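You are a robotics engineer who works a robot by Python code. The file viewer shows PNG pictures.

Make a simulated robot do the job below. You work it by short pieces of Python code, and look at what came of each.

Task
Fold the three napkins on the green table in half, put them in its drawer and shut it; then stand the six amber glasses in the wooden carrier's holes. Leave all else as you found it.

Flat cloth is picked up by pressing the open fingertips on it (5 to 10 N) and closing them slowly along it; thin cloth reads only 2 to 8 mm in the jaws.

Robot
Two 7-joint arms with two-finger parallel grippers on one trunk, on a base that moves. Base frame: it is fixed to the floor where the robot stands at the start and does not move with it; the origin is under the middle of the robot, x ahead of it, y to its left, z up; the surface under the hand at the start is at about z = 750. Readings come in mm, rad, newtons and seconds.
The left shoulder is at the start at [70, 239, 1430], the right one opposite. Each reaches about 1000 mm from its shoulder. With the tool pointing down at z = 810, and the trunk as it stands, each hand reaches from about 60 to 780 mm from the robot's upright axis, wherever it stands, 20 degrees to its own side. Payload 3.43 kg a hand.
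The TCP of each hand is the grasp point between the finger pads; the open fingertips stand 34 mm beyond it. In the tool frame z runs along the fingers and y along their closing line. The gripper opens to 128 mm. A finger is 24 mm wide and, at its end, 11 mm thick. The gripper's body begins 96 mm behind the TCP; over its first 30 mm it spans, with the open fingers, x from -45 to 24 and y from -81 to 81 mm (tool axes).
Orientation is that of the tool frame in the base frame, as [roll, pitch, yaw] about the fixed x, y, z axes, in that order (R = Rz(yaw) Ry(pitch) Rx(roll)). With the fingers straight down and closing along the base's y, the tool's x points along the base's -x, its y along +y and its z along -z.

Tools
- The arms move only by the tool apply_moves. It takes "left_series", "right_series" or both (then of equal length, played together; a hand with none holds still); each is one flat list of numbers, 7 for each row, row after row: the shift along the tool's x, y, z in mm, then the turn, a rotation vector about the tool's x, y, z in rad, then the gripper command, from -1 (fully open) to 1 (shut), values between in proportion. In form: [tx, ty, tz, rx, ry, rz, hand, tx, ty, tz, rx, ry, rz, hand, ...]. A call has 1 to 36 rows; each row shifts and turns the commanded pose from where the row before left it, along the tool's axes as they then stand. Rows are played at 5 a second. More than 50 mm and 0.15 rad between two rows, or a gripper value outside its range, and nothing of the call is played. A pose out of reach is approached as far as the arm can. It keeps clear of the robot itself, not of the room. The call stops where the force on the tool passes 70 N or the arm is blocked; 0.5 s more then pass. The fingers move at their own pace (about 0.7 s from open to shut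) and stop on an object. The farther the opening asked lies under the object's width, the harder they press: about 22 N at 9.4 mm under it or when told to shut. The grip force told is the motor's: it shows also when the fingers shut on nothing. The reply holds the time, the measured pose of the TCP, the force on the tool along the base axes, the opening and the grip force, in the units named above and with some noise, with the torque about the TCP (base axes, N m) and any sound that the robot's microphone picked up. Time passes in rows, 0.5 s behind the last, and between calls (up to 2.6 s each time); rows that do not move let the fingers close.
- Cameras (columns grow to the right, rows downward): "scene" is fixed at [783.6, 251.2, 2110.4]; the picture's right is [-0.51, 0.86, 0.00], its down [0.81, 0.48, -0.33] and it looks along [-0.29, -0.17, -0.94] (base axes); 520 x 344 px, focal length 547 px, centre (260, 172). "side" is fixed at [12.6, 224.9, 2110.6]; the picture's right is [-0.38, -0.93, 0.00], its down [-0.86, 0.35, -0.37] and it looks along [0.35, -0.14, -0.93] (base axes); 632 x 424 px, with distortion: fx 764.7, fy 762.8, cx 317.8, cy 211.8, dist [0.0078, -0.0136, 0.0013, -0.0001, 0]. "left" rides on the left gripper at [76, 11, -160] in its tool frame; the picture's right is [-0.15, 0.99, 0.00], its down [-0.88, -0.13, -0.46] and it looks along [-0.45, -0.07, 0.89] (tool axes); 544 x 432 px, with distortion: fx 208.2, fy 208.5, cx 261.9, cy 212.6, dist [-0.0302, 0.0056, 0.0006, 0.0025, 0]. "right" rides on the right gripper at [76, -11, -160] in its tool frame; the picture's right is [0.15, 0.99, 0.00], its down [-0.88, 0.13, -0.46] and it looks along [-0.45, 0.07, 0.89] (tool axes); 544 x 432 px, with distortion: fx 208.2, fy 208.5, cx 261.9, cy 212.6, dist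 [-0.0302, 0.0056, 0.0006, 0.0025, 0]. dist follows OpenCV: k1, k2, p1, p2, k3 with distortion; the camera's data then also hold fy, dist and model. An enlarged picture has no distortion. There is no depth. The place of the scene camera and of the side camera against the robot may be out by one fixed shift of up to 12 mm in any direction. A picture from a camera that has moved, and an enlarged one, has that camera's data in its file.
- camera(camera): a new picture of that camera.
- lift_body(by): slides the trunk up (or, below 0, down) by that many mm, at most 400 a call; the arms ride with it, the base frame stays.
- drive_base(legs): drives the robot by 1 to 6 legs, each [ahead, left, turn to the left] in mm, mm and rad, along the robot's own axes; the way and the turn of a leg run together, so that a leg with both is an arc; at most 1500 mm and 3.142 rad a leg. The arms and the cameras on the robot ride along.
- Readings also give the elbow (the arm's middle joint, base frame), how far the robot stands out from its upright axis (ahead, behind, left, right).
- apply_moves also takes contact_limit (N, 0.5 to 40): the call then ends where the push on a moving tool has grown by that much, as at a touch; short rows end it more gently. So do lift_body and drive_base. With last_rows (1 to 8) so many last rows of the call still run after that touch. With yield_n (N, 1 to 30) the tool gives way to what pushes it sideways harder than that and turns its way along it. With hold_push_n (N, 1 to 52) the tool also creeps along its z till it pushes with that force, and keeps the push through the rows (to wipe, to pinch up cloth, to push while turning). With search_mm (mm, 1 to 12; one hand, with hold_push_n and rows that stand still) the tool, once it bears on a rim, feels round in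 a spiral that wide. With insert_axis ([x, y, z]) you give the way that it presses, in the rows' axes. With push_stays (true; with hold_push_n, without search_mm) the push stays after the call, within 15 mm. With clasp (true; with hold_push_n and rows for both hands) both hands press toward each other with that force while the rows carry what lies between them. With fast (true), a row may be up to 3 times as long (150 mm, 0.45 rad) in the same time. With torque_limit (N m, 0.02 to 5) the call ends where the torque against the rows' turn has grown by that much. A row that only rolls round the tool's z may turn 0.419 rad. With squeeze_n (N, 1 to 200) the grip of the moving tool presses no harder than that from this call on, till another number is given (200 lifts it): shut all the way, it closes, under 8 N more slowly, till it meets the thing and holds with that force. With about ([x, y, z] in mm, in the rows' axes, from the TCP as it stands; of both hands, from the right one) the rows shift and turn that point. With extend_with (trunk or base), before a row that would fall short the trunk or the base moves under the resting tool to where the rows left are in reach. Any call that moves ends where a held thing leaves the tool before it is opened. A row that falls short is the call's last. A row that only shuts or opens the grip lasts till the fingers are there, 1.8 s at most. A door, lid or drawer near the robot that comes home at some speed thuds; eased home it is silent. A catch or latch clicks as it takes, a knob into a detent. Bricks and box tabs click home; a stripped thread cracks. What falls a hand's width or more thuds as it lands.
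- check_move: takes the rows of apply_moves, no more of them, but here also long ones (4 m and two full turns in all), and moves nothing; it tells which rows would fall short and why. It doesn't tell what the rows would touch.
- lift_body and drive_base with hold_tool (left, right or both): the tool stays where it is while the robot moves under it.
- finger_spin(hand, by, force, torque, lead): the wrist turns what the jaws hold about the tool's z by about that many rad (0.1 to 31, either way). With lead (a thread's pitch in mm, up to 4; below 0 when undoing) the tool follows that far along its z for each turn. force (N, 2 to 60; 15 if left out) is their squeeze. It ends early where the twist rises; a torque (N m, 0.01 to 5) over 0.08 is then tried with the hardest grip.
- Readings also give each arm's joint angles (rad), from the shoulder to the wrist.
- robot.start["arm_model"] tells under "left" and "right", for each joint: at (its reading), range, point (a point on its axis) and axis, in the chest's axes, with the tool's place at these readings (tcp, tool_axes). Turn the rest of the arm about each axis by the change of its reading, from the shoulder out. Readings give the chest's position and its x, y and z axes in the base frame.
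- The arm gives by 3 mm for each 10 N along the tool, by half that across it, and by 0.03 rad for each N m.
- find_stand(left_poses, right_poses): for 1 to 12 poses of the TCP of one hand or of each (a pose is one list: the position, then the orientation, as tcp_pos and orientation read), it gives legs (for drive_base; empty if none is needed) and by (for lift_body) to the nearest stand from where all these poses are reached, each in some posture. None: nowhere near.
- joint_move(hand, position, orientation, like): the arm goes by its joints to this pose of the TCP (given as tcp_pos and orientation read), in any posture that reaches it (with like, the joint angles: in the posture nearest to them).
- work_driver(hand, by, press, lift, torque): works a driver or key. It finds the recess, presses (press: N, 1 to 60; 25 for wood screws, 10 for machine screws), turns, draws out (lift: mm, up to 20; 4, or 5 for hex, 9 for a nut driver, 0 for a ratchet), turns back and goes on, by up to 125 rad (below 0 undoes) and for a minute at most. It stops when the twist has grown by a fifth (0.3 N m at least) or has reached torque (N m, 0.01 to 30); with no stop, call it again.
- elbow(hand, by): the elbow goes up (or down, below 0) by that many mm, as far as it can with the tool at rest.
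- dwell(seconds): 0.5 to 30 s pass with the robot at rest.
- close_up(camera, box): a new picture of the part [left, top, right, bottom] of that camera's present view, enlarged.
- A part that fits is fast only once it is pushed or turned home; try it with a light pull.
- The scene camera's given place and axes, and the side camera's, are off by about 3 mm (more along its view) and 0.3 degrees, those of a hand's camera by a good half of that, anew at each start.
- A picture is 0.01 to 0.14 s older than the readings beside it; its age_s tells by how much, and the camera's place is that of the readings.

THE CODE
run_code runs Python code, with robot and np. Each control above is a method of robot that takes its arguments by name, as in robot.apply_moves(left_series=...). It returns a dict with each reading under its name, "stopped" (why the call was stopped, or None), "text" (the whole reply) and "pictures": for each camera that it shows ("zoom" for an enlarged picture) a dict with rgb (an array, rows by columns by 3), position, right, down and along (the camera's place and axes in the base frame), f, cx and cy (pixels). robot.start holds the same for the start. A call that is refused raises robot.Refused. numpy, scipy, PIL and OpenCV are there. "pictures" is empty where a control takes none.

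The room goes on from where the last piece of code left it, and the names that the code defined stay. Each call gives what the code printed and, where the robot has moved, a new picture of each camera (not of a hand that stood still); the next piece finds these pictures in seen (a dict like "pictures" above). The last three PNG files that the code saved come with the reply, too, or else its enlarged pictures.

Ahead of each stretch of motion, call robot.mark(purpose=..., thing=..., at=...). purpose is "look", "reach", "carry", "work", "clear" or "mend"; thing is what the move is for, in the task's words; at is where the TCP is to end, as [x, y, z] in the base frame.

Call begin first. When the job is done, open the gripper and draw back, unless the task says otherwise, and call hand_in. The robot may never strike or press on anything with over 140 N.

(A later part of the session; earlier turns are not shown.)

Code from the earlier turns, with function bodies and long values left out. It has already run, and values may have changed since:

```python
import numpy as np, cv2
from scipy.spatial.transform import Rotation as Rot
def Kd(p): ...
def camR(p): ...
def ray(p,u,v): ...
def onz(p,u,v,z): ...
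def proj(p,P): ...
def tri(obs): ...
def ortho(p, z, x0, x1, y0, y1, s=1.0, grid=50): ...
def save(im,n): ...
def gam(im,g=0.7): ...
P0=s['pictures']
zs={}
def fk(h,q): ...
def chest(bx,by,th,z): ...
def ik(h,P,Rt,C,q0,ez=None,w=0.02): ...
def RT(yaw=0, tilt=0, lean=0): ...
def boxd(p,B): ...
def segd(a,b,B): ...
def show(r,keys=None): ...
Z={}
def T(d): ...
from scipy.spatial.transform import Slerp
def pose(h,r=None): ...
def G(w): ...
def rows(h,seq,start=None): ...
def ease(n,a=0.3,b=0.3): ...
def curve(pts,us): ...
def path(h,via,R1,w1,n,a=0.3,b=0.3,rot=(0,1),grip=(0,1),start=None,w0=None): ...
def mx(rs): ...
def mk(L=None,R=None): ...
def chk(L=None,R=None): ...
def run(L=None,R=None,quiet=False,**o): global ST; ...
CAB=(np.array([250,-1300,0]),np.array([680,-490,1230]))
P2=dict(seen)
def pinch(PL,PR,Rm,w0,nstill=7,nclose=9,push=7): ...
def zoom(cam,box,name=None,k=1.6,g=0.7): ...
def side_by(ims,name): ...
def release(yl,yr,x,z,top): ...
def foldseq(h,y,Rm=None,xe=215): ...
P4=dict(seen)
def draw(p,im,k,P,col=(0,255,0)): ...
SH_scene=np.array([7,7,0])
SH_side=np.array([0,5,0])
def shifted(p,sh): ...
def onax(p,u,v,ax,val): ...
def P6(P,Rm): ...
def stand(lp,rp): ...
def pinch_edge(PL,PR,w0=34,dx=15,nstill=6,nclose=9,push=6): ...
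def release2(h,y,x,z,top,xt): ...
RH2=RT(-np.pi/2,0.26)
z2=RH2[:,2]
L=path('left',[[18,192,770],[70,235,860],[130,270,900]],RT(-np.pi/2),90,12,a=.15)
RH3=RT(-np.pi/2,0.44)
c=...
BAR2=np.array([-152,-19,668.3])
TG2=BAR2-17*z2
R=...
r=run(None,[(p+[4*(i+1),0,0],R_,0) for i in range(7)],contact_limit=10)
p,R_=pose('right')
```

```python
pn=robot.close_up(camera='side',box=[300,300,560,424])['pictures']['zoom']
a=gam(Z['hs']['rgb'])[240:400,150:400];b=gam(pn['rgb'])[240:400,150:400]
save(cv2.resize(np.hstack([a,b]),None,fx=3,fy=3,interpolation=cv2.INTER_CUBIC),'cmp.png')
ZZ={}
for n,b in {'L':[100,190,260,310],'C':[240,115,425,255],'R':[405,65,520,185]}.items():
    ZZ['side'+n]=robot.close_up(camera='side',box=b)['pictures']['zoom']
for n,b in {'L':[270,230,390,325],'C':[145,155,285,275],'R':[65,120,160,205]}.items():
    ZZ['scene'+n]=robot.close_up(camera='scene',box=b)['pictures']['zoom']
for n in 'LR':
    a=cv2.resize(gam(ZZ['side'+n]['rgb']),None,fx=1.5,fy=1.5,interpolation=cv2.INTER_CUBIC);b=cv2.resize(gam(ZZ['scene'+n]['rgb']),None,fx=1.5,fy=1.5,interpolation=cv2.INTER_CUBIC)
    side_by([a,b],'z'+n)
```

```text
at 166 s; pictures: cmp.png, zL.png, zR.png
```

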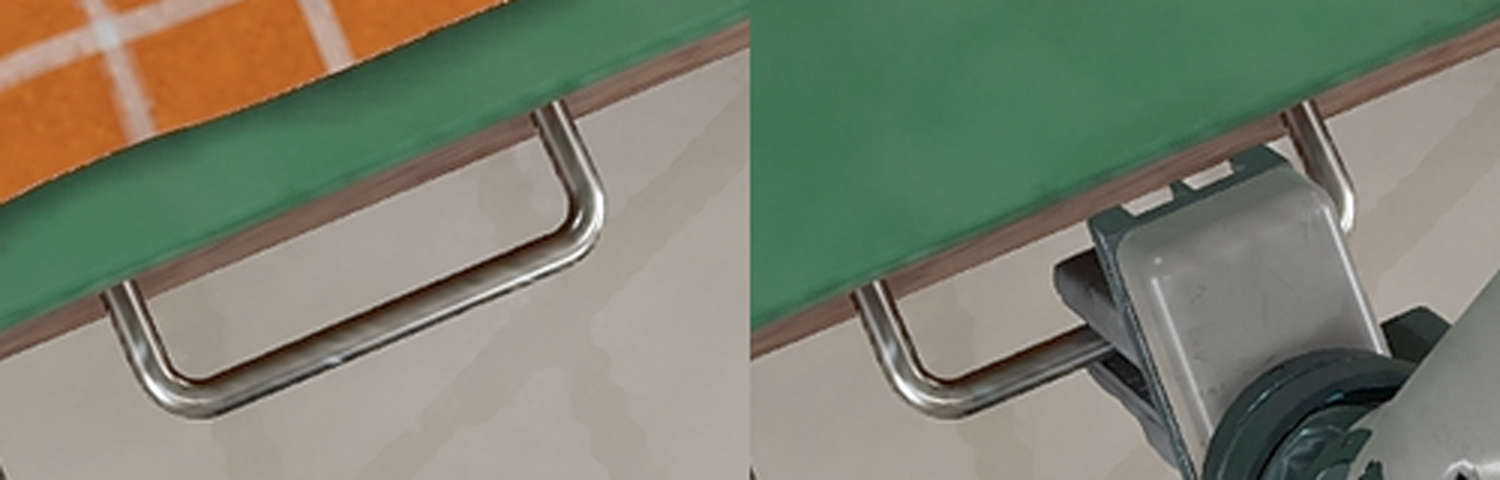

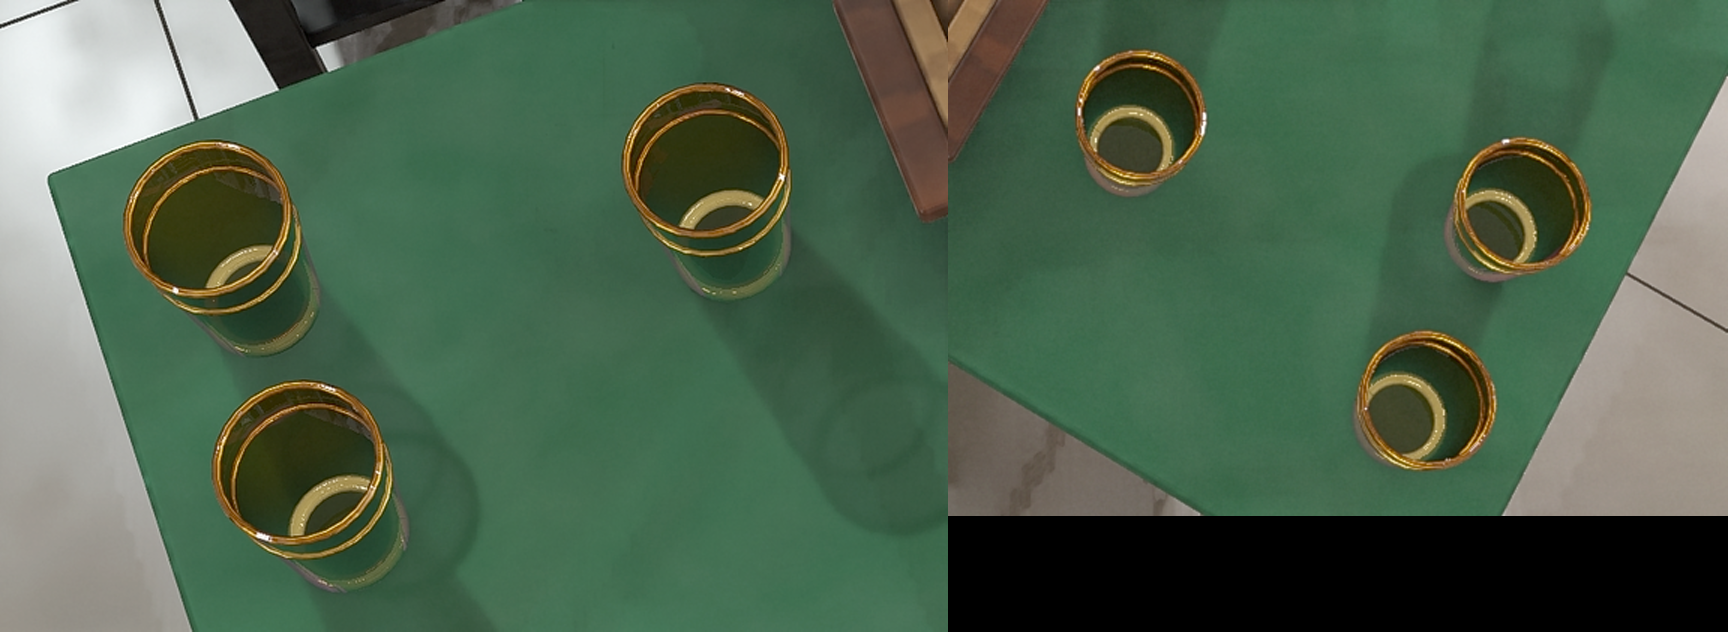

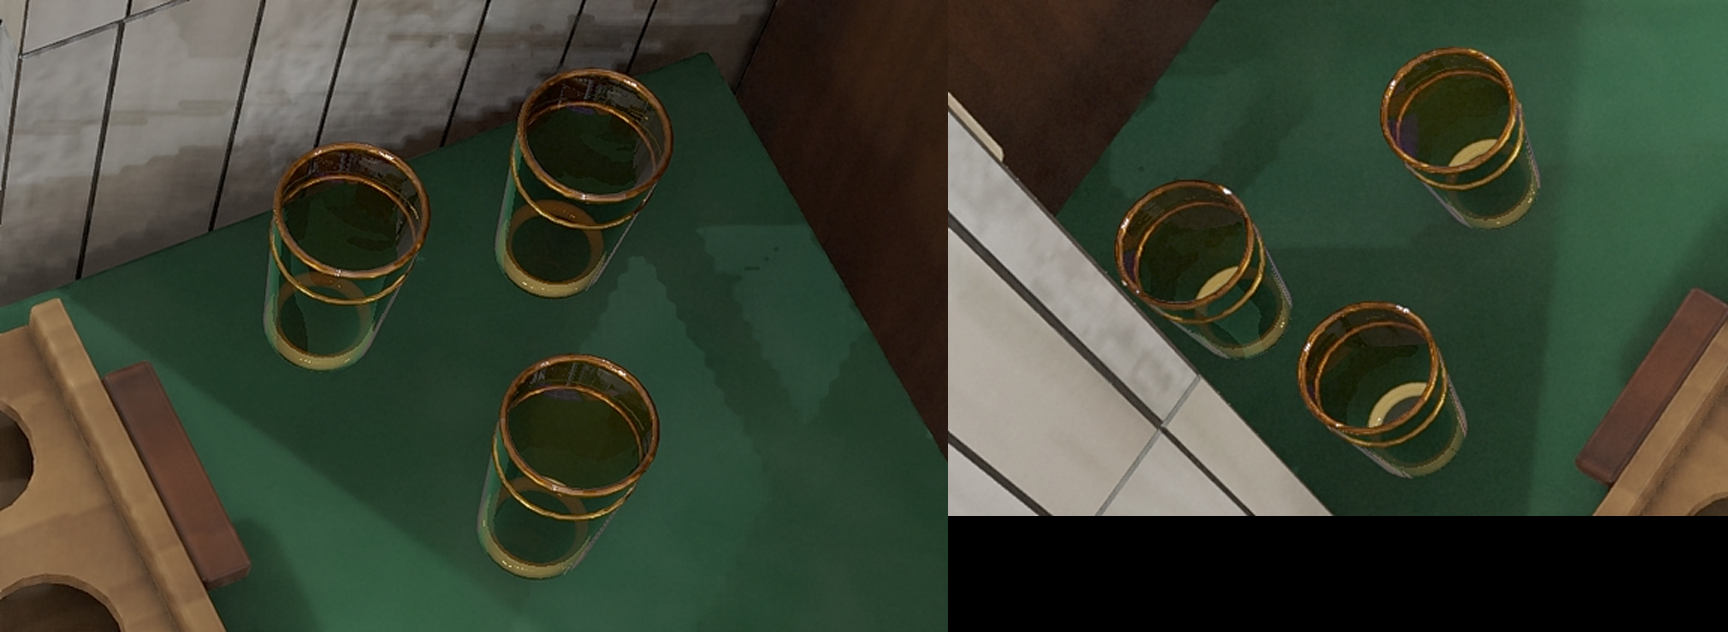

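```python
rim={'A':('L',(298,462),(1524,205)),'B':('L',(208,217),(1430,400)),'C':('L',(705,158),(1141,115)),'D':('R',(580,425),(1449,109)),'E':('R',(352,210),(1368,368)),'F':('R',(595,134),(1185,242))}
GL={}
for k,(n,a,b) in rim.items():
    X,e=tri([(shifted(ZZ['side'+n],SH_side),a[0]/1.5,a[1]/1.5),(shifted(ZZ['scene'+n],SH_scene),(b[0]-948)/1.5,b[1]/1.5)]);GL[k]=X;print(k,X.round(1),np.round(e,1))
holes_px={'h0':((346,422),(1484,251)),'h1':((504,361),(1370,186)),'h2':((659,303),(1259,122)),'h3':((284,277),(1413,365)),'h4':((439,219),(1299,297)),'h5':((592,163),(1186,231))}
HO={}
for k,(a,b) in holes_px.items():
    X,e=tri([(shifted(zs['sideC'],SH_side),a[0]/1.5,a[1]/1.5),(shifted(zs['sceneC'],SH_scene),(b[0]-948)/1.5,b[1]/1.5)]);HO[k]=X;print(k,X.round(1),np.round(e,1))
def circ(c,rad,n=40): 
    t=np.linspace(0,2*np.pi,n);return np.c_[c[0]+rad*np.cos(t),c[1]+rad*np.sin(t),np.full(n,c[2])]
def overlay(p,box,k,items,g=0.6):
    x0,y0,x1,y1=box;im=cv2.resize(gam(p['rgb'][y0:y1,x0:x1],g),None,fx=k,fy=k,interpolation=cv2.INTER_CUBIC)
    for P,col in items:
        q=((proj(p,P)+0.5-[x0,y0])*k*16).astype(np.int32)
        cv2.polylines(im,[q],False,col,1,cv2.LINE_AA,4)
    return im
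it=[(circ(c,28),(0,255,255)) for c in GL.values()]+[(circ([c[0],c[1],750],21),(255,0,255)) for c in GL.values()]+[(circ(c,25),(0,255,0)) for c in HO.values()]
save(overlay(P0['right'],(120,110,544,260),4,it),'o1.png');save(overlay(P0['left'],(0,90,380,250),4,it),'o2.png')
```

```text
A [485.2 357.5 841.2] [0.2 0.2]
B [578.2 360.3 843.4] [0.4 0.4]
C [535.6 197.8 842.8] [0.1 0.1]
D [ 495.6 -296.3  841.5] [0.1 0.1]
E [ 604.8 -259.3  840.6] [0.3 0.3]
F [ 599.2 -354.2  842.6] [0.1 0.1]
h0 [505.   60.2 799. ] [0.1 0.1]
h1 [505.7 -20.1 799.2] [0.1 0.1]
h2 [ 505.8 -100.2  798.5] [0.1 0.1]
h3 [585.6  60.1 798.6] [0.1 0.1]
h4 [585.6 -19.8 799.6] [0.1 0.1]
h5 [ 586.  -100.3  798.4] [0.1 0.1]
at 166 s; pictures: o1.png, o2.png
```

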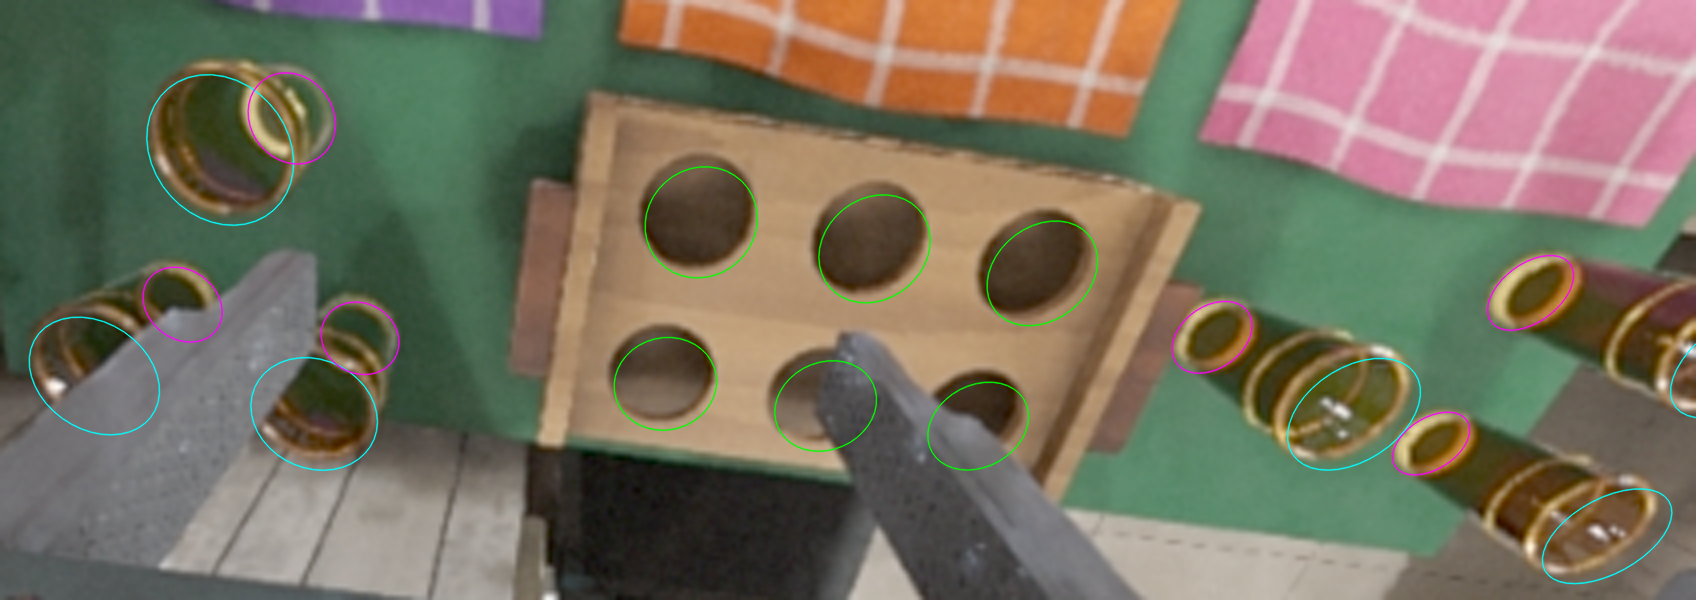

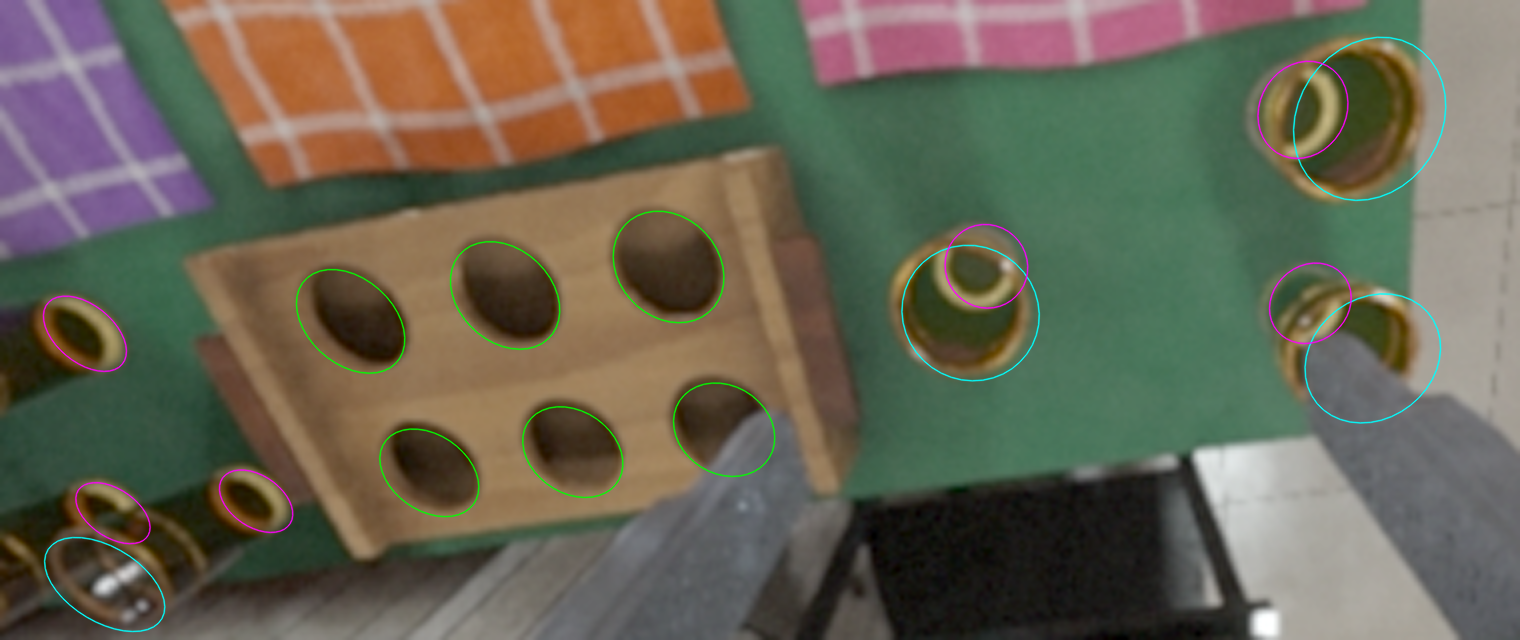

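```python
WALL=(np.array([665,-1300,0]),np.array([1500,-165,2500]))
def RG(yaw,tilt=0.3): return Rot.from_euler('z',yaw).as_matrix()@RT(0,tilt)
def gtcp(c,Rm,zr=838): return np.array([c[0],c[1],zr])-12*Rm[:,2]
def worst(C,wr):
    c,Rc=C;S=c+Rc@np.array([64.4,-239.8,0.6]);l1,l2=429.7,338.2
    d=np.linalg.norm(wr-S)
    if d>l1+l2-8: return d,None,None
    u=(wr-S)/d;a=(l1**2-l2**2+d*d)/(2*d);h=np.sqrt(l1**2-a*a)
    e1=np.cross(u,[0,0,1]);e1/=np.linalg.norm(e1);e2=np.cross(u,e1)
    E=[S+a*u+h*(np.cos(t)*e1+np.sin(t)*e2) for t in np.linspace(-1.2,1.2,13)]
    return d,min(boxd(e,CAB) for e in E),min(segd(e,wr,CAB) for e in E)
for (bx,by,th,z) in [(-150,0,0,1300),(-150,100,0,1300),(-150,150,0,1300),(-130,100,-0.25,1300),(-130,60,-0.35,1300),(-170,60,-0.2,1300),(-100,160,-0.2,1300)]:
    C=chest(bx,by,th,z);o=f'{bx,by,th,z}: '
    for k,c,yw in [('D',GL['D'],0),('E',GL['E'],0),('F',GL['F'],0),('h5',HO['h5'],-.78),('h1',HO['h1'],-.78),('h2',HO['h2'],-.78)]:
        Rm=RG(yw);res=[]
        for dz in(0,115):
            res.append(worst(C,gtcp(c,Rm,838+dz)-236*Rm[:,2]))
        o+=f" {k} d{res[0][0]:.0f}"+(f" e{min(r_[1] for r_ in res):.0f} f{min(r_[2] for r_ in res):.0f}|" if res[0][1] is not None else ' far|')
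    S=C[0]+C[1]@np.array([64.4,239.1,.7])
    o+=' L '+str([round(np.linalg.norm(gtcp(c,RG(-.78))-236*RG(-.78)[:,2]-S)) for c in(GL['B'],HO['h4'])])
    print(o)
```

```text
(-150, 0, 0, 1300):  D d554 e26 f0| E d652 e17 f17| F d657 e0 f0| h5 d681 e170 f170| h1 d640 e205 f205| h2 d610 e131 f131| L [669, 686]
(-150, 100, 0, 1300):  D d572 e66 f52| E d663 e70 f70| F d681 e57 f48| h5 d660 e189 f189| h1 d604 e213 f213| h2 d587 e147 f147| L [651, 722]
(-150, 150, 0, 1300):  D d588 e99 f86| E d674 e106 f106| F d699 e94 f86| h5 d655 e204 f204| h1 d592 e221 f221| h2 d581 e161 f161| L [647, 745]
(-130, 100, -0.25, 1300):  D d607 e83 f66| E d700 e98 f98| F d716 e80 f72| h5 d701 e217 f217| h1 d644 e230 f230| h2 d626 e164 f164| L [583, 647]
(-130, 60, -0.35, 1300):  D d621 e76 f56| E d718 e98 f98| F d728 e75 f66| h5 d730 e232 f232| h1 d678 e239 f239| h2 d656 e170 f170| L [576, 608]
(-170, 60, -0.2, 1300):  D d624 e78 f58| E d720 e101 f101| F d731 e77 f69| h5 d733 e234 f234| h1 d680 e240 f240| h2 d659 e171 f171| L [636, 677]
(-100, 160, -0.2, 1300):  D d588 e99 f86| E d673 e106 f106| F d698 e94 f86| h5 d654 e204 f204| h1 d591 e221 f221| h2 d580 e160 f160| L [559, 664]
at 166 s; pictures: none, as the robot has not moved
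```

```python
p,R_=pose('right');zt2=R_[:,2]
robot.mark(purpose='clear',thing='drawer handle',at=[130,-120,890])
A=[(p,R_,25),(p-14*zt2,R_,25),(p-42*zt2,R_,25)]
Rmid=Slerp([0,1],Rot.from_matrix([R_,RG(0.18)]))(0.42).as_matrix()
B=path('right',[[98,-30,780],[105,-70,850],[130,-120,890]],Rmid,74,9,a=0,b=.3,rot=(.25,1),grip=(.2,1),start=(A[-1][0],R_),w0=25)
c=chk(None,A+B)
if 'every row' in c['text']:
    r=run(None,A+B)
    robot.mark(purpose='reach',thing='amber glass',at=[530,198,850])
    ST=robot.drive_base(legs=[[147,172,-0.18]]);show(ST)
```

```text
{'right_series': (np.float64(28.0), np.float64(0.124), 12)}
every row is in reach
stopped: None
left tcp [129.5, 269.2, 900.5] ori [3.142, 0.002, 1.569] F [0.1, -0.6, 0.3] open 90.1 grip 0.1 elb [26.0, 578.0, 1233.0] q [1.351, 0.974, -1.827, 2.269, 1.18, -1.321, -0.22]
right tcp [129.5, -120.6, 889.5] ori [2.824, 0.211, 2.281] F [0.4, 0.5, -0.6] open 73.7 grip 0.1 elb [158.0, -423.0, 1239.0] q [1.463, 0.513, -2.176, 2.419, -2.522, 1.377, -0.169]
base [-298.4, -3.2, 0.01] chest [-293.2, -0.2, 1298.9] t 169.6
["right joints allow a turn about the tool's z of: [4.363, -3.142]"]
stopped: None
left tcp [335.9, 349.6, 900.6] ori [-3.142, 0.002, 1.395] F [-0.1, 0.7, 0.8] open 90.1 grip 0.1 elb [288.0, 672.0, 1233.0] q [1.349, 0.974, -1.827, 2.271, 1.18, -1.321, -0.22]
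right tcp [267.8, -34.3, 889.6] ori [2.822, 0.211, 2.105] F [0.1, 0.3, -0.7] open 73.7 grip 0.0 elb [244.0, -337.0, 1239.0] q [1.461, 0.511, -2.176, 2.419, -2.524, 1.379, -0.168]
base [-129.9, 157.7, -0.168] chest [-127.4, 158.0, 1299.0] t 172.1
at 172 s; pictures: scene, right, left, side
```

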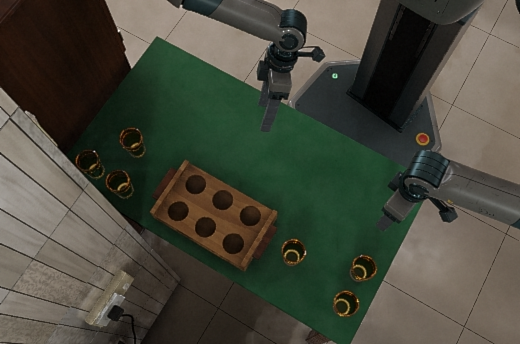

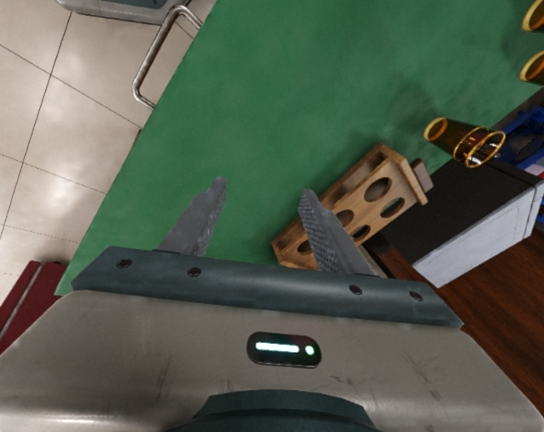

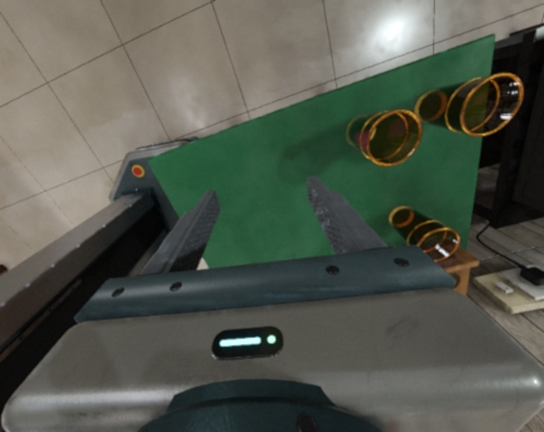

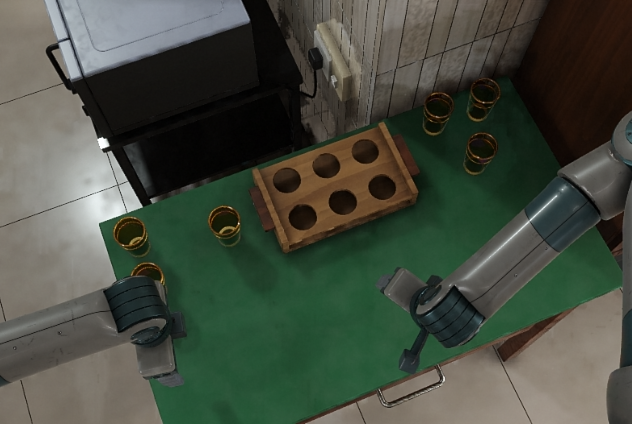

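```python
RD=RG(-0.78)
G0={k:np.array([v[0]-2,v[1]-(1.5 if v[1]>0 else 0),838.]) for k,v in GL.items()}
def pre(c,Rm,d=55): return gtcp(c,Rm,c[2])-d*Rm[:,2]
robot.mark(purpose='reach',thing='amber glass',at=list(gtcp(G0['C'],RD)))
L=path('left',[[430,290,925],pre(G0['C'],RD)],RD,78,11,rot=(0,.9))
R=path('right',[[400,-190,925],pre(G0['D'],RD)],RD,78,11,rot=(0,.9))
c=chk(L,R)
if 'every row' in c['text']:
    r=run(L,R)
    zl,a=zoom('left',[170,90,370,250],k=1.6);zr,b=zoom('right',[170,90,370,250],k=1.6)
    for z_,im,k in((zl,a,'C'),(zr,b,'D')):
        draw(z_,im,1.6,circ(G0[k],27.5),(0,255,255));draw(z_,im,1.6,circ([*G0[k][:2],750],21),(255,0,255))
    side_by([a,b],'pin')
```

```text
{'left_series': (np.float64(30.8), np.float64(0.117), 11), 'right_series': (np.float64(43.1), np.float64(0.042), 11)}
every row is in reach
stopped: None
left tcp [519.7, 210.8, 901.8] ori [3.142, 0.298, 2.361] F [0.2, 1.1, 0.1] open 77.1 grip 0.1 elb [347.0, 571.0, 1194.0] q [1.255, 0.689, -1.597, 1.796, 1.114, -1.15, 0.569]
right tcp [479.3, -282.4, 902.3] ori [-3.14, 0.302, 2.363] F [0.6, 0.0, 0.1] open 76.8 grip 0.1 elb [190.0, -404.0, 1303.0] q [1.618, 0.719, -2.138, 1.642, -1.925, 1.045, -1.436]
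base [-129.9, 157.6, -0.168] chest [-126.0, 156.9, 1304.0] t 175.6
["left joints allow a turn about the tool's z of: [3.84, -3.491]", "right joints allow a turn about the tool's z of: [4.712, -1.571]"]
at 176 s; pictures: scene, right, left, side, pin.png
```

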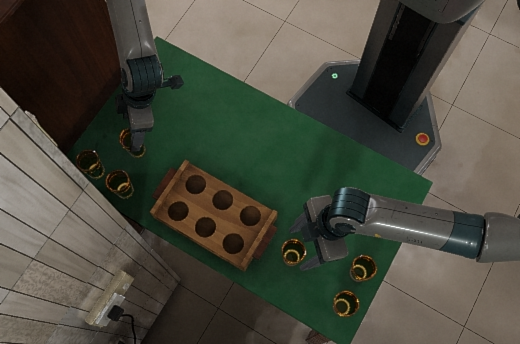

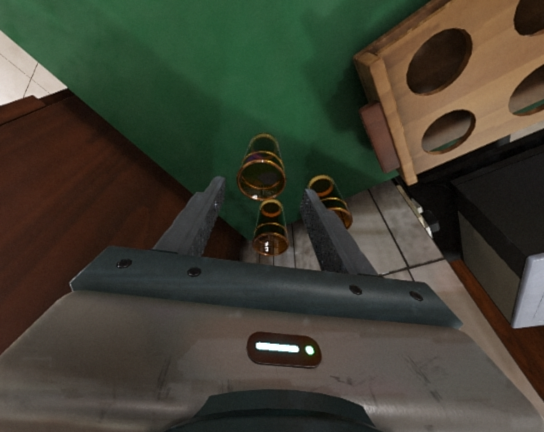

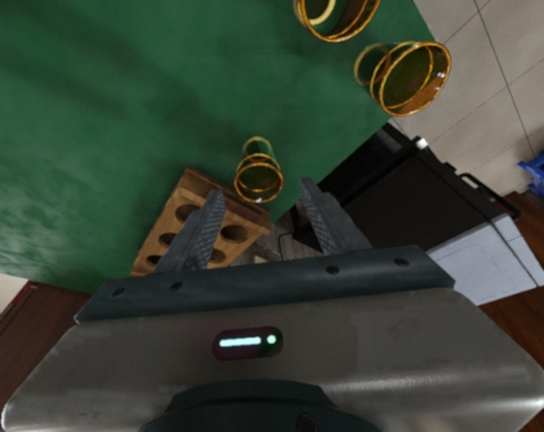

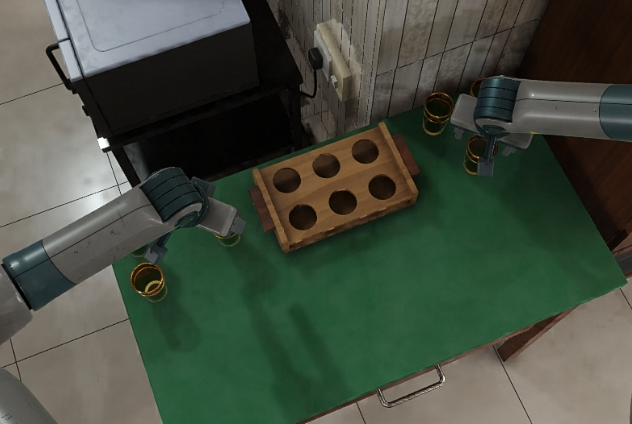

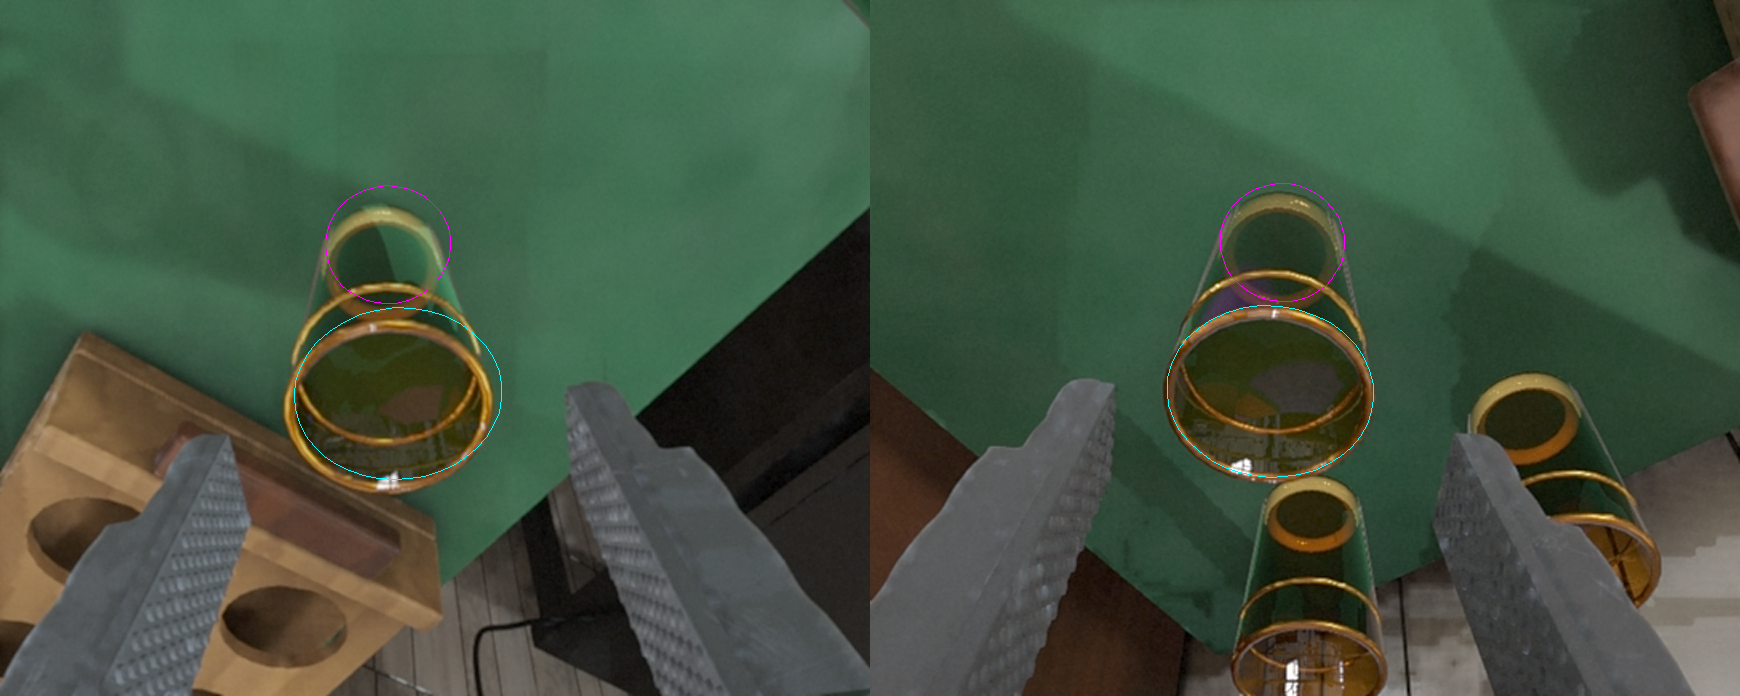

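```python
from scipy.ndimage import map_coordinates, gaussian_filter
from scipy.optimize import minimize
def samp(img,q): return map_coordinates(img,[q[:,1],q[:,0]],order=1,mode='nearest')
def fitc(p,c,rad,kind,rng=7):
    rgb=p['rgb'].astype(float);q=proj(p,circ(c,rad+4))
    H,W_=rgb.shape[:2]
    if ((np.array(c)-p['position'])@camR(p)[2])<60 or q.min()<2 or q[:,0].max()>W_-3 or q[:,1].max()>H-3: return None
    if kind=='rim':
        im=gaussian_filter(np.sqrt(np.clip(rgb[...,0]-0.5*rgb[...,2],0,None)),0.7)
        sc=lambda x:(lambda a:np.mean(a))(np.clip(samp(im,proj(p,circ([x[0],x[1],c[2]],x[2],72)))-0.5*samp(im,proj(p,circ([x[0],x[1],c[2]],x[2]+3,72)))-0.5*samp(im,proj(p,circ([x[0],x[1],c[2]],x[2]-3,72))),-1,3))
    else:
        im=gaussian_filter(np.log(rgb[...,0]+8),0.6)
        sc=lambda x:np.mean(np.clip(samp(im,proj(p,circ([x[0],x[1],c[2]],x[2]+0.9,72)))-samp(im,proj(p,circ([x[0],x[1],c[2]],x[2]-0.9,72))),-0.1,0.18))*10
    best=max(((sc([c[0]+a,c[1]+b,rad]),a,b) for a in np.arange(-rng,rng+.1,1.) for b in np.arange(-rng,rng+.1,1.)))
    r_=minimize(lambda x:-sc(x),[c[0]+best[1],c[1]+best[2],rad],method='Nelder-Mead',options=dict(initial_simplex=np.array([c[0]+best[1],c[1]+best[2],rad])+np.vstack([np.zeros(3),np.eye(3)*.7]),xatol=.03,fatol=1e-4))
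    return np.array([r_.x[0],r_.x[1],c[2]]),r_.x[2],-r_.fun
Z2={}
Z2['lAB']=robot.close_up(camera='left',box=[290,0,470,135])['pictures']['zoom']
Z2['lH']=robot.close_up(camera='left',box=[120,160,290,290])['pictures']['zoom']
Z2['rH']=robot.close_up(camera='right',box=[350,0,544,190])['pictures']['zoom']
Z2['rEF']=robot.close_up(camera='right',box=[220,120,380,270])['pictures']['zoom']
PL=[('left','zl',zl),('right','zr',zr),('left','lAB',Z2['lAB']),('left','lH',Z2['lH']),('right','rH',Z2['rH']),('right','rEF',Z2['rEF'])]
for nm,PP in (('P0',P0),('P2',P2),('P4',P4)):
    PL+=[(h,nm+h,PP[h]) for h in('left','right')]
PL+=[('side','side'+n,shifted(ZZ['side'+n],SH_side)) for n in 'LCR']+[('scene','scene'+n,shifted(ZZ['scene'+n],SH_scene)) for n in 'LCR']
OBS=[]
for cam,nm,p in PL:
    fixed=cam in('side','scene');o=nm+': '
    for k,c in list(GL.items())+list(HO.items()):
        kind='hole' if k[0]=='h' else 'rim'
        c0=c.copy() if fixed else np.array([c[0]-1,c[1]-1.5,796 if kind=='hole' else 838.])
        f=fitc(p,c0,25 if kind=='hole' else 26.5,kind,3 if fixed else 7)
        if f and f[2]>0.9: OBS.append((cam,nm,p,k,f));o+=f"{k}({f[0][0]:.1f},{f[0][1]:.1f} r{f[1]:.1f} s{f[2]:.1f}) "
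    print(o)
```

```text
zl: C(533.3,191.4 r26.3 s3.0) h0(502.1,56.3 r25.0 s1.1) h3(583.2,56.6 r25.6 s1.8) 
zr: D(493.8,-296.4 r26.7 s2.9) 
lAB: B(577.4,352.5 r26.4 s3.0) 
lH: C(533.7,191.7 r26.4 s3.0) h0(502.1,56.7 r24.8 s1.2) h2(503.1,-101.3 r25.6 s0.9) h3(582.7,56.0 r26.2 s1.8) h4(583.7,-21.6 r25.5 s1.2) 
rH: h2(503.8,-103.7 r25.7 s1.8) h5(583.0,-103.8 r25.7 s1.8) 
rEF: D(493.8,-296.3 r26.7 s3.0) F(597.3,-355.6 r26.7 s1.9) 
P0left: A(484.3,351.0 r26.4 s1.6) C(534.0,193.7 r26.6 s1.4) h0(502.8,58.4 r24.0 s1.8) h1(502.5,-19.1 r23.2 s1.8) h2(503.5,-97.0 r22.8 s1.8) h3(582.3,57.1 r25.3 s1.1) h4(582.6,-18.7 r25.0 s1.7) h5(584.1,-96.0 r23.1 s1.8) 
P0right: B(575.8,356.1 r26.6 s1.1) C(532.6,194.6 r26.6 s1.7) D(492.2,-295.9 r26.7 s1.6) h0(504.0,54.7 r25.0 s1.8) h1(500.3,-21.3 r25.3 s1.8) h2(501.8,-101.7 r25.0 s1.8) h3(578.9,59.1 r23.4 s1.1) h4(583.0,-24.9 r24.1 s1.2) h5(583.4,-102.3 r25.0 s1.8) 
P2left: h0(499.0,55.7 r25.0 s1.8) h1(500.3,-20.9 r24.0 s0.9) h5(578.0,-100.7 r25.3 s1.2) 
P2right: h2(502.2,-104.0 r25.2 s1.8) 
P4left: h2(497.8,-105.7 r25.0 s1.8) 
P4right: 
sideL: A(485.5,357.7 r26.6 s3.0) B(578.5,360.4 r26.6 s3.0) C(534.9,198.3 r26.5 s3.0) 
sideC: h0(503.4,60.7 r25.3 s1.8) h1(503.7,-19.1 r25.0 s1.8) h2(504.0,-99.3 r25.2 s1.8) h3(585.7,60.4 r26.2 s1.8) h4(584.3,-18.4 r25.7 s1.5) h5(585.1,-98.8 r25.6 s1.7) 
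sideR: D(496.1,-296.0 r27.0 s3.0) E(605.3,-259.1 r26.8 s3.0) F(599.2,-353.8 r26.7 s2.9) 
sceneL: A(484.0,356.3 r27.1 s2.9) B(578.2,359.3 r27.2 s3.0) C(534.8,197.3 r27.3 s2.9) 
sceneC: h0(505.0,59.2 r25.7 s1.8) h1(505.1,-19.9 r25.7 s1.8) h2(505.5,-100.8 r25.9 s1.8) h3(585.6,60.1 r25.0 s1.8) h4(586.6,-19.8 r25.7 s1.8) h5(586.0,-100.3 r25.0 s1.8) 
sceneR: D(495.9,-296.3 r27.1 s3.0) E(604.7,-258.8 r26.7 s3.0) F(599.9,-353.5 r26.7 s2.9)
at 176 s; pictures: 226_zoom.png, 227_zoom.png, 228_zoom.png
```

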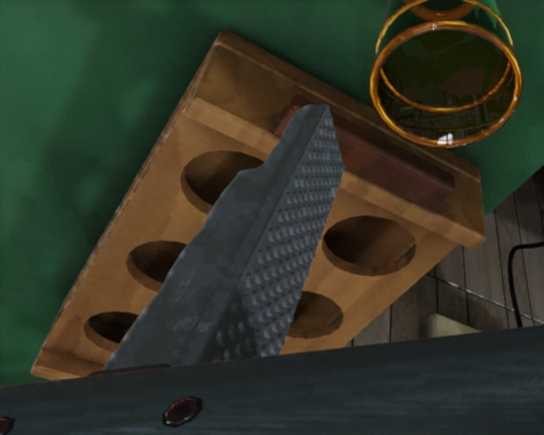

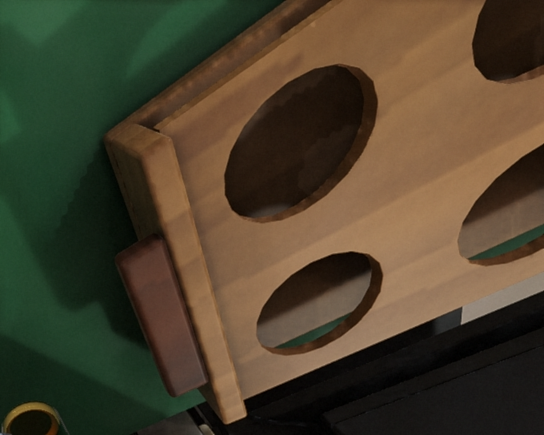

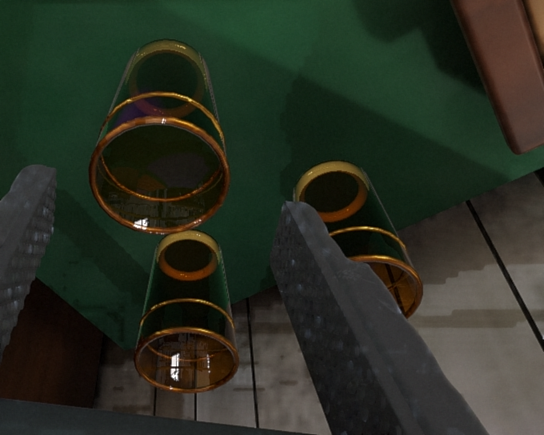

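```python
GG={'A':[483.8,351,838],'B':[577.2,353,838],'C':[533.4,192,838],'D':[493.8,-296.4,838],'E':[603,-260.5,838],'F':[597.3,-355.6,838]}
GG={k:np.array(v,float) for k,v in GG.items()}
HH={'h0':[502.5,56.5],'h1':[502.8,-23.2],'h2':[503.2,-103],'h3':[582.7,56.3],'h4':[583,-23.3],'h5':[583.2,-103]}
tl=gtcp(GG['C'],RD);tr=gtcp(GG['D'],RD)
robot.mark(purpose='reach',thing='amber glass',at=list(tl))
L=path('left',[tl-25*RD[:,2],tl],RD,72,6)+[(tl,RD,0)]
R=path('right',[tr-25*RD[:,2],tr],RD,72,6)+[(tr,RD,0)]
r=run(L,R,squeeze_n=14)
zl,a=zoom('left',[170,90,370,270],k=1.6);zr,b=zoom('right',[170,90,370,270],k=1.6)
for z_,im,k in((zl,a,'C'),(zr,b,'D')):
    draw(z_,im,1.6,circ(GG[k],26.6),(0,255,255));draw(z_,im,1.6,circ([*GG[k][:2],750],21),(255,0,255))
side_by([a,b],'pin')
```

```text
stopped: None
left tcp [531.1, 194.1, 848.9] ori [3.142, 0.298, 2.36] F [0.8, 0.9, 1.2] open 53.6 grip 12.6 elb [349.0, 545.0, 1163.0] q [1.182, 0.62, -1.607, 1.669, 1.063, -1.082, 0.538]
right tcp [491.0, -294.1, 849.5] ori [3.142, 0.298, 2.363] F [0.3, 0.1, 1.3] open 54.3 grip 13.1 elb [200.0, -393.0, 1268.0] q [1.518, 0.682, -2.135, 1.511, -1.946, 0.965, -1.478]
base [-129.9, 157.6, -0.168] chest [-125.9, 156.8, 1304.0] t 178.4
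["left joints allow a turn about the tool's z of: [3.84, -3.491]", "right joints allow a turn about the tool's z of: [4.712, -1.571]"]
at 178 s; pictures: scene, right, left, side, pin.png
```

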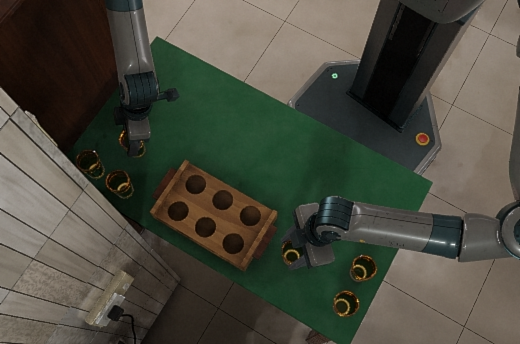

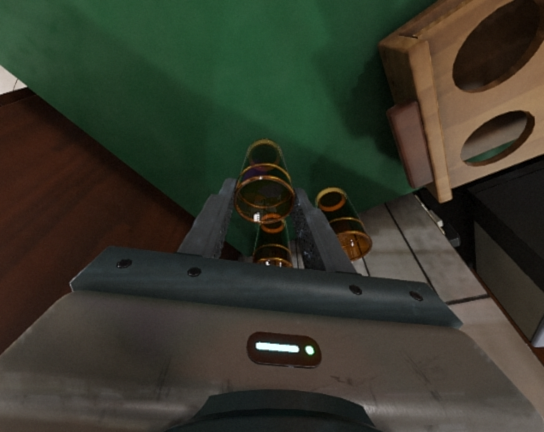

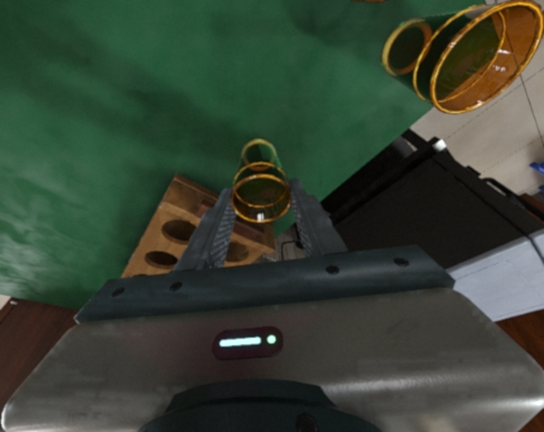

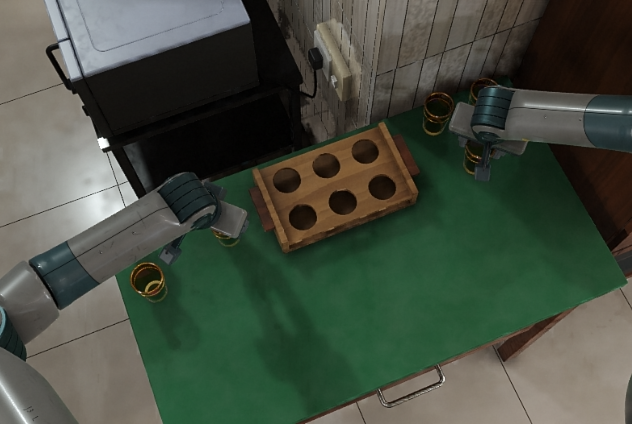

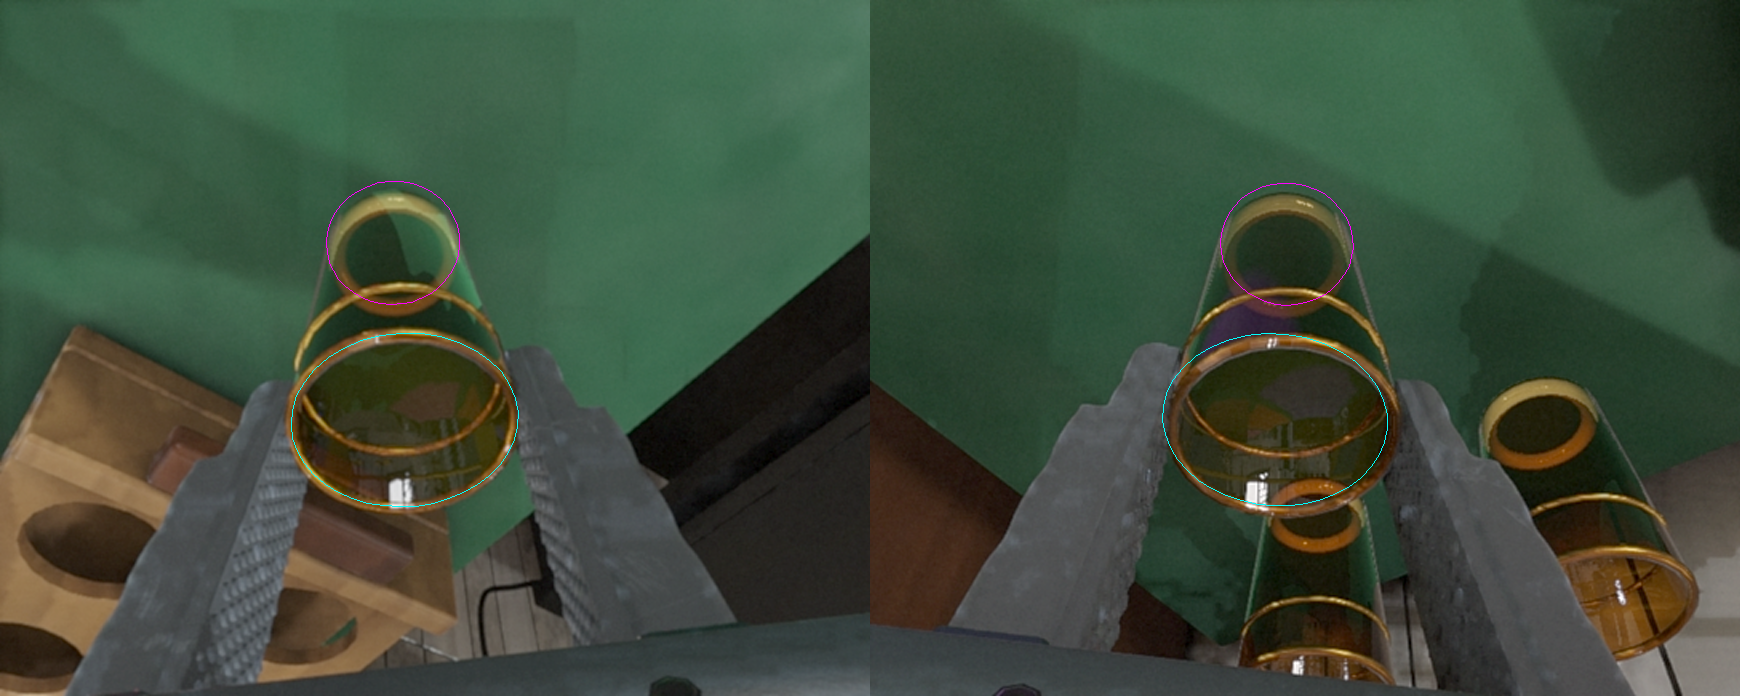

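```python
print('end wall top',tri([(shifted(zs['sideC'],SH_side),283/1.5,535/1.5),(shifted(zs['sceneC'],SH_scene),(1583-948)/1.5,237/1.5)]))
def hp(k,dz,Rm=None): return gtcp(HH[k],RD if Rm is None else Rm,838+dz)
def carry_via(g,k,lift=88,dz=62,R0=None,R1=None):
    a=gtcp(GG[g],RD if R0 is None else R0);b=hp(k,dz,R1);d=b-a;d[2]=0;n=np.linalg.norm(d);u=d/n
    top=a[2]+lift
    return [a+[0,0,lift*0.55],np.r_[(a+u*22)[:2],top-6],np.r_[(a+d*.5)[:2],top+4],np.r_[(b-u*20)[:2],top-5],b]
def look_hole(h,k,name='pin',dz=62):
    z_,a=zoom(h,[195,105,335,240],k=1.7,g=.55)
    draw(z_,a,1.7,circ([*HH[k],796],25.5),(0,255,0));draw(z_,a,1.7,circ([*HH[k],750+dz],21),(255,0,255));draw(z_,a,1.7,circ([*HH[k],838+dz],26.6),(0,255,255))
    return z_,a
robot.mark(purpose='carry',thing='amber glass',at=list(hp('h4',10)))
L=path('left',carry_via('C','h4'),RD,0,14)
c=chk(L+[(hp('h4',10),RD,0)])
if 'every row' in c['text']:
    r=run(L)
    zl,a=look_hole('left','h4');_,b=zoom('side',[270,110,390,220],k=1.2);side_by([a,b],'pin')
```

```text
end wall top (array([465.77201061, 106.75874961, 793.45554422]), [0.7158525638956776, 0.7158525638957135])
{'left_series': (np.float64(52.0), np.float64(0.0), 15)}
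every row is in reach
stopped: None
left tcp [580.3, -21.4, 912.0] ori [3.138, 0.304, 2.358] F [0.1, 0.6, -0.8] open 53.6 grip 12.5 elb [389.0, 336.0, 1190.0] q [1.3, 0.127, -1.564, 1.194, 1.178, -1.176, 0.504]
right tcp [491.4, -294.1, 849.5] ori [3.14, 0.295, 2.363] F [0.1, 0.6, 1.4] open 54.3 grip 12.2 elb [200.0, -393.0, 1269.0] q [1.518, 0.682, -2.135, 1.511, -1.943, 0.965, -1.48]
base [-129.9, 157.6, -0.168] chest [-125.7, 155.6, 1303.9] t 181.7
["left joints allow a turn about the tool's z of: [3.491, -3.142]"]
at 182 s; pictures: scene, left, side, pin.png
```

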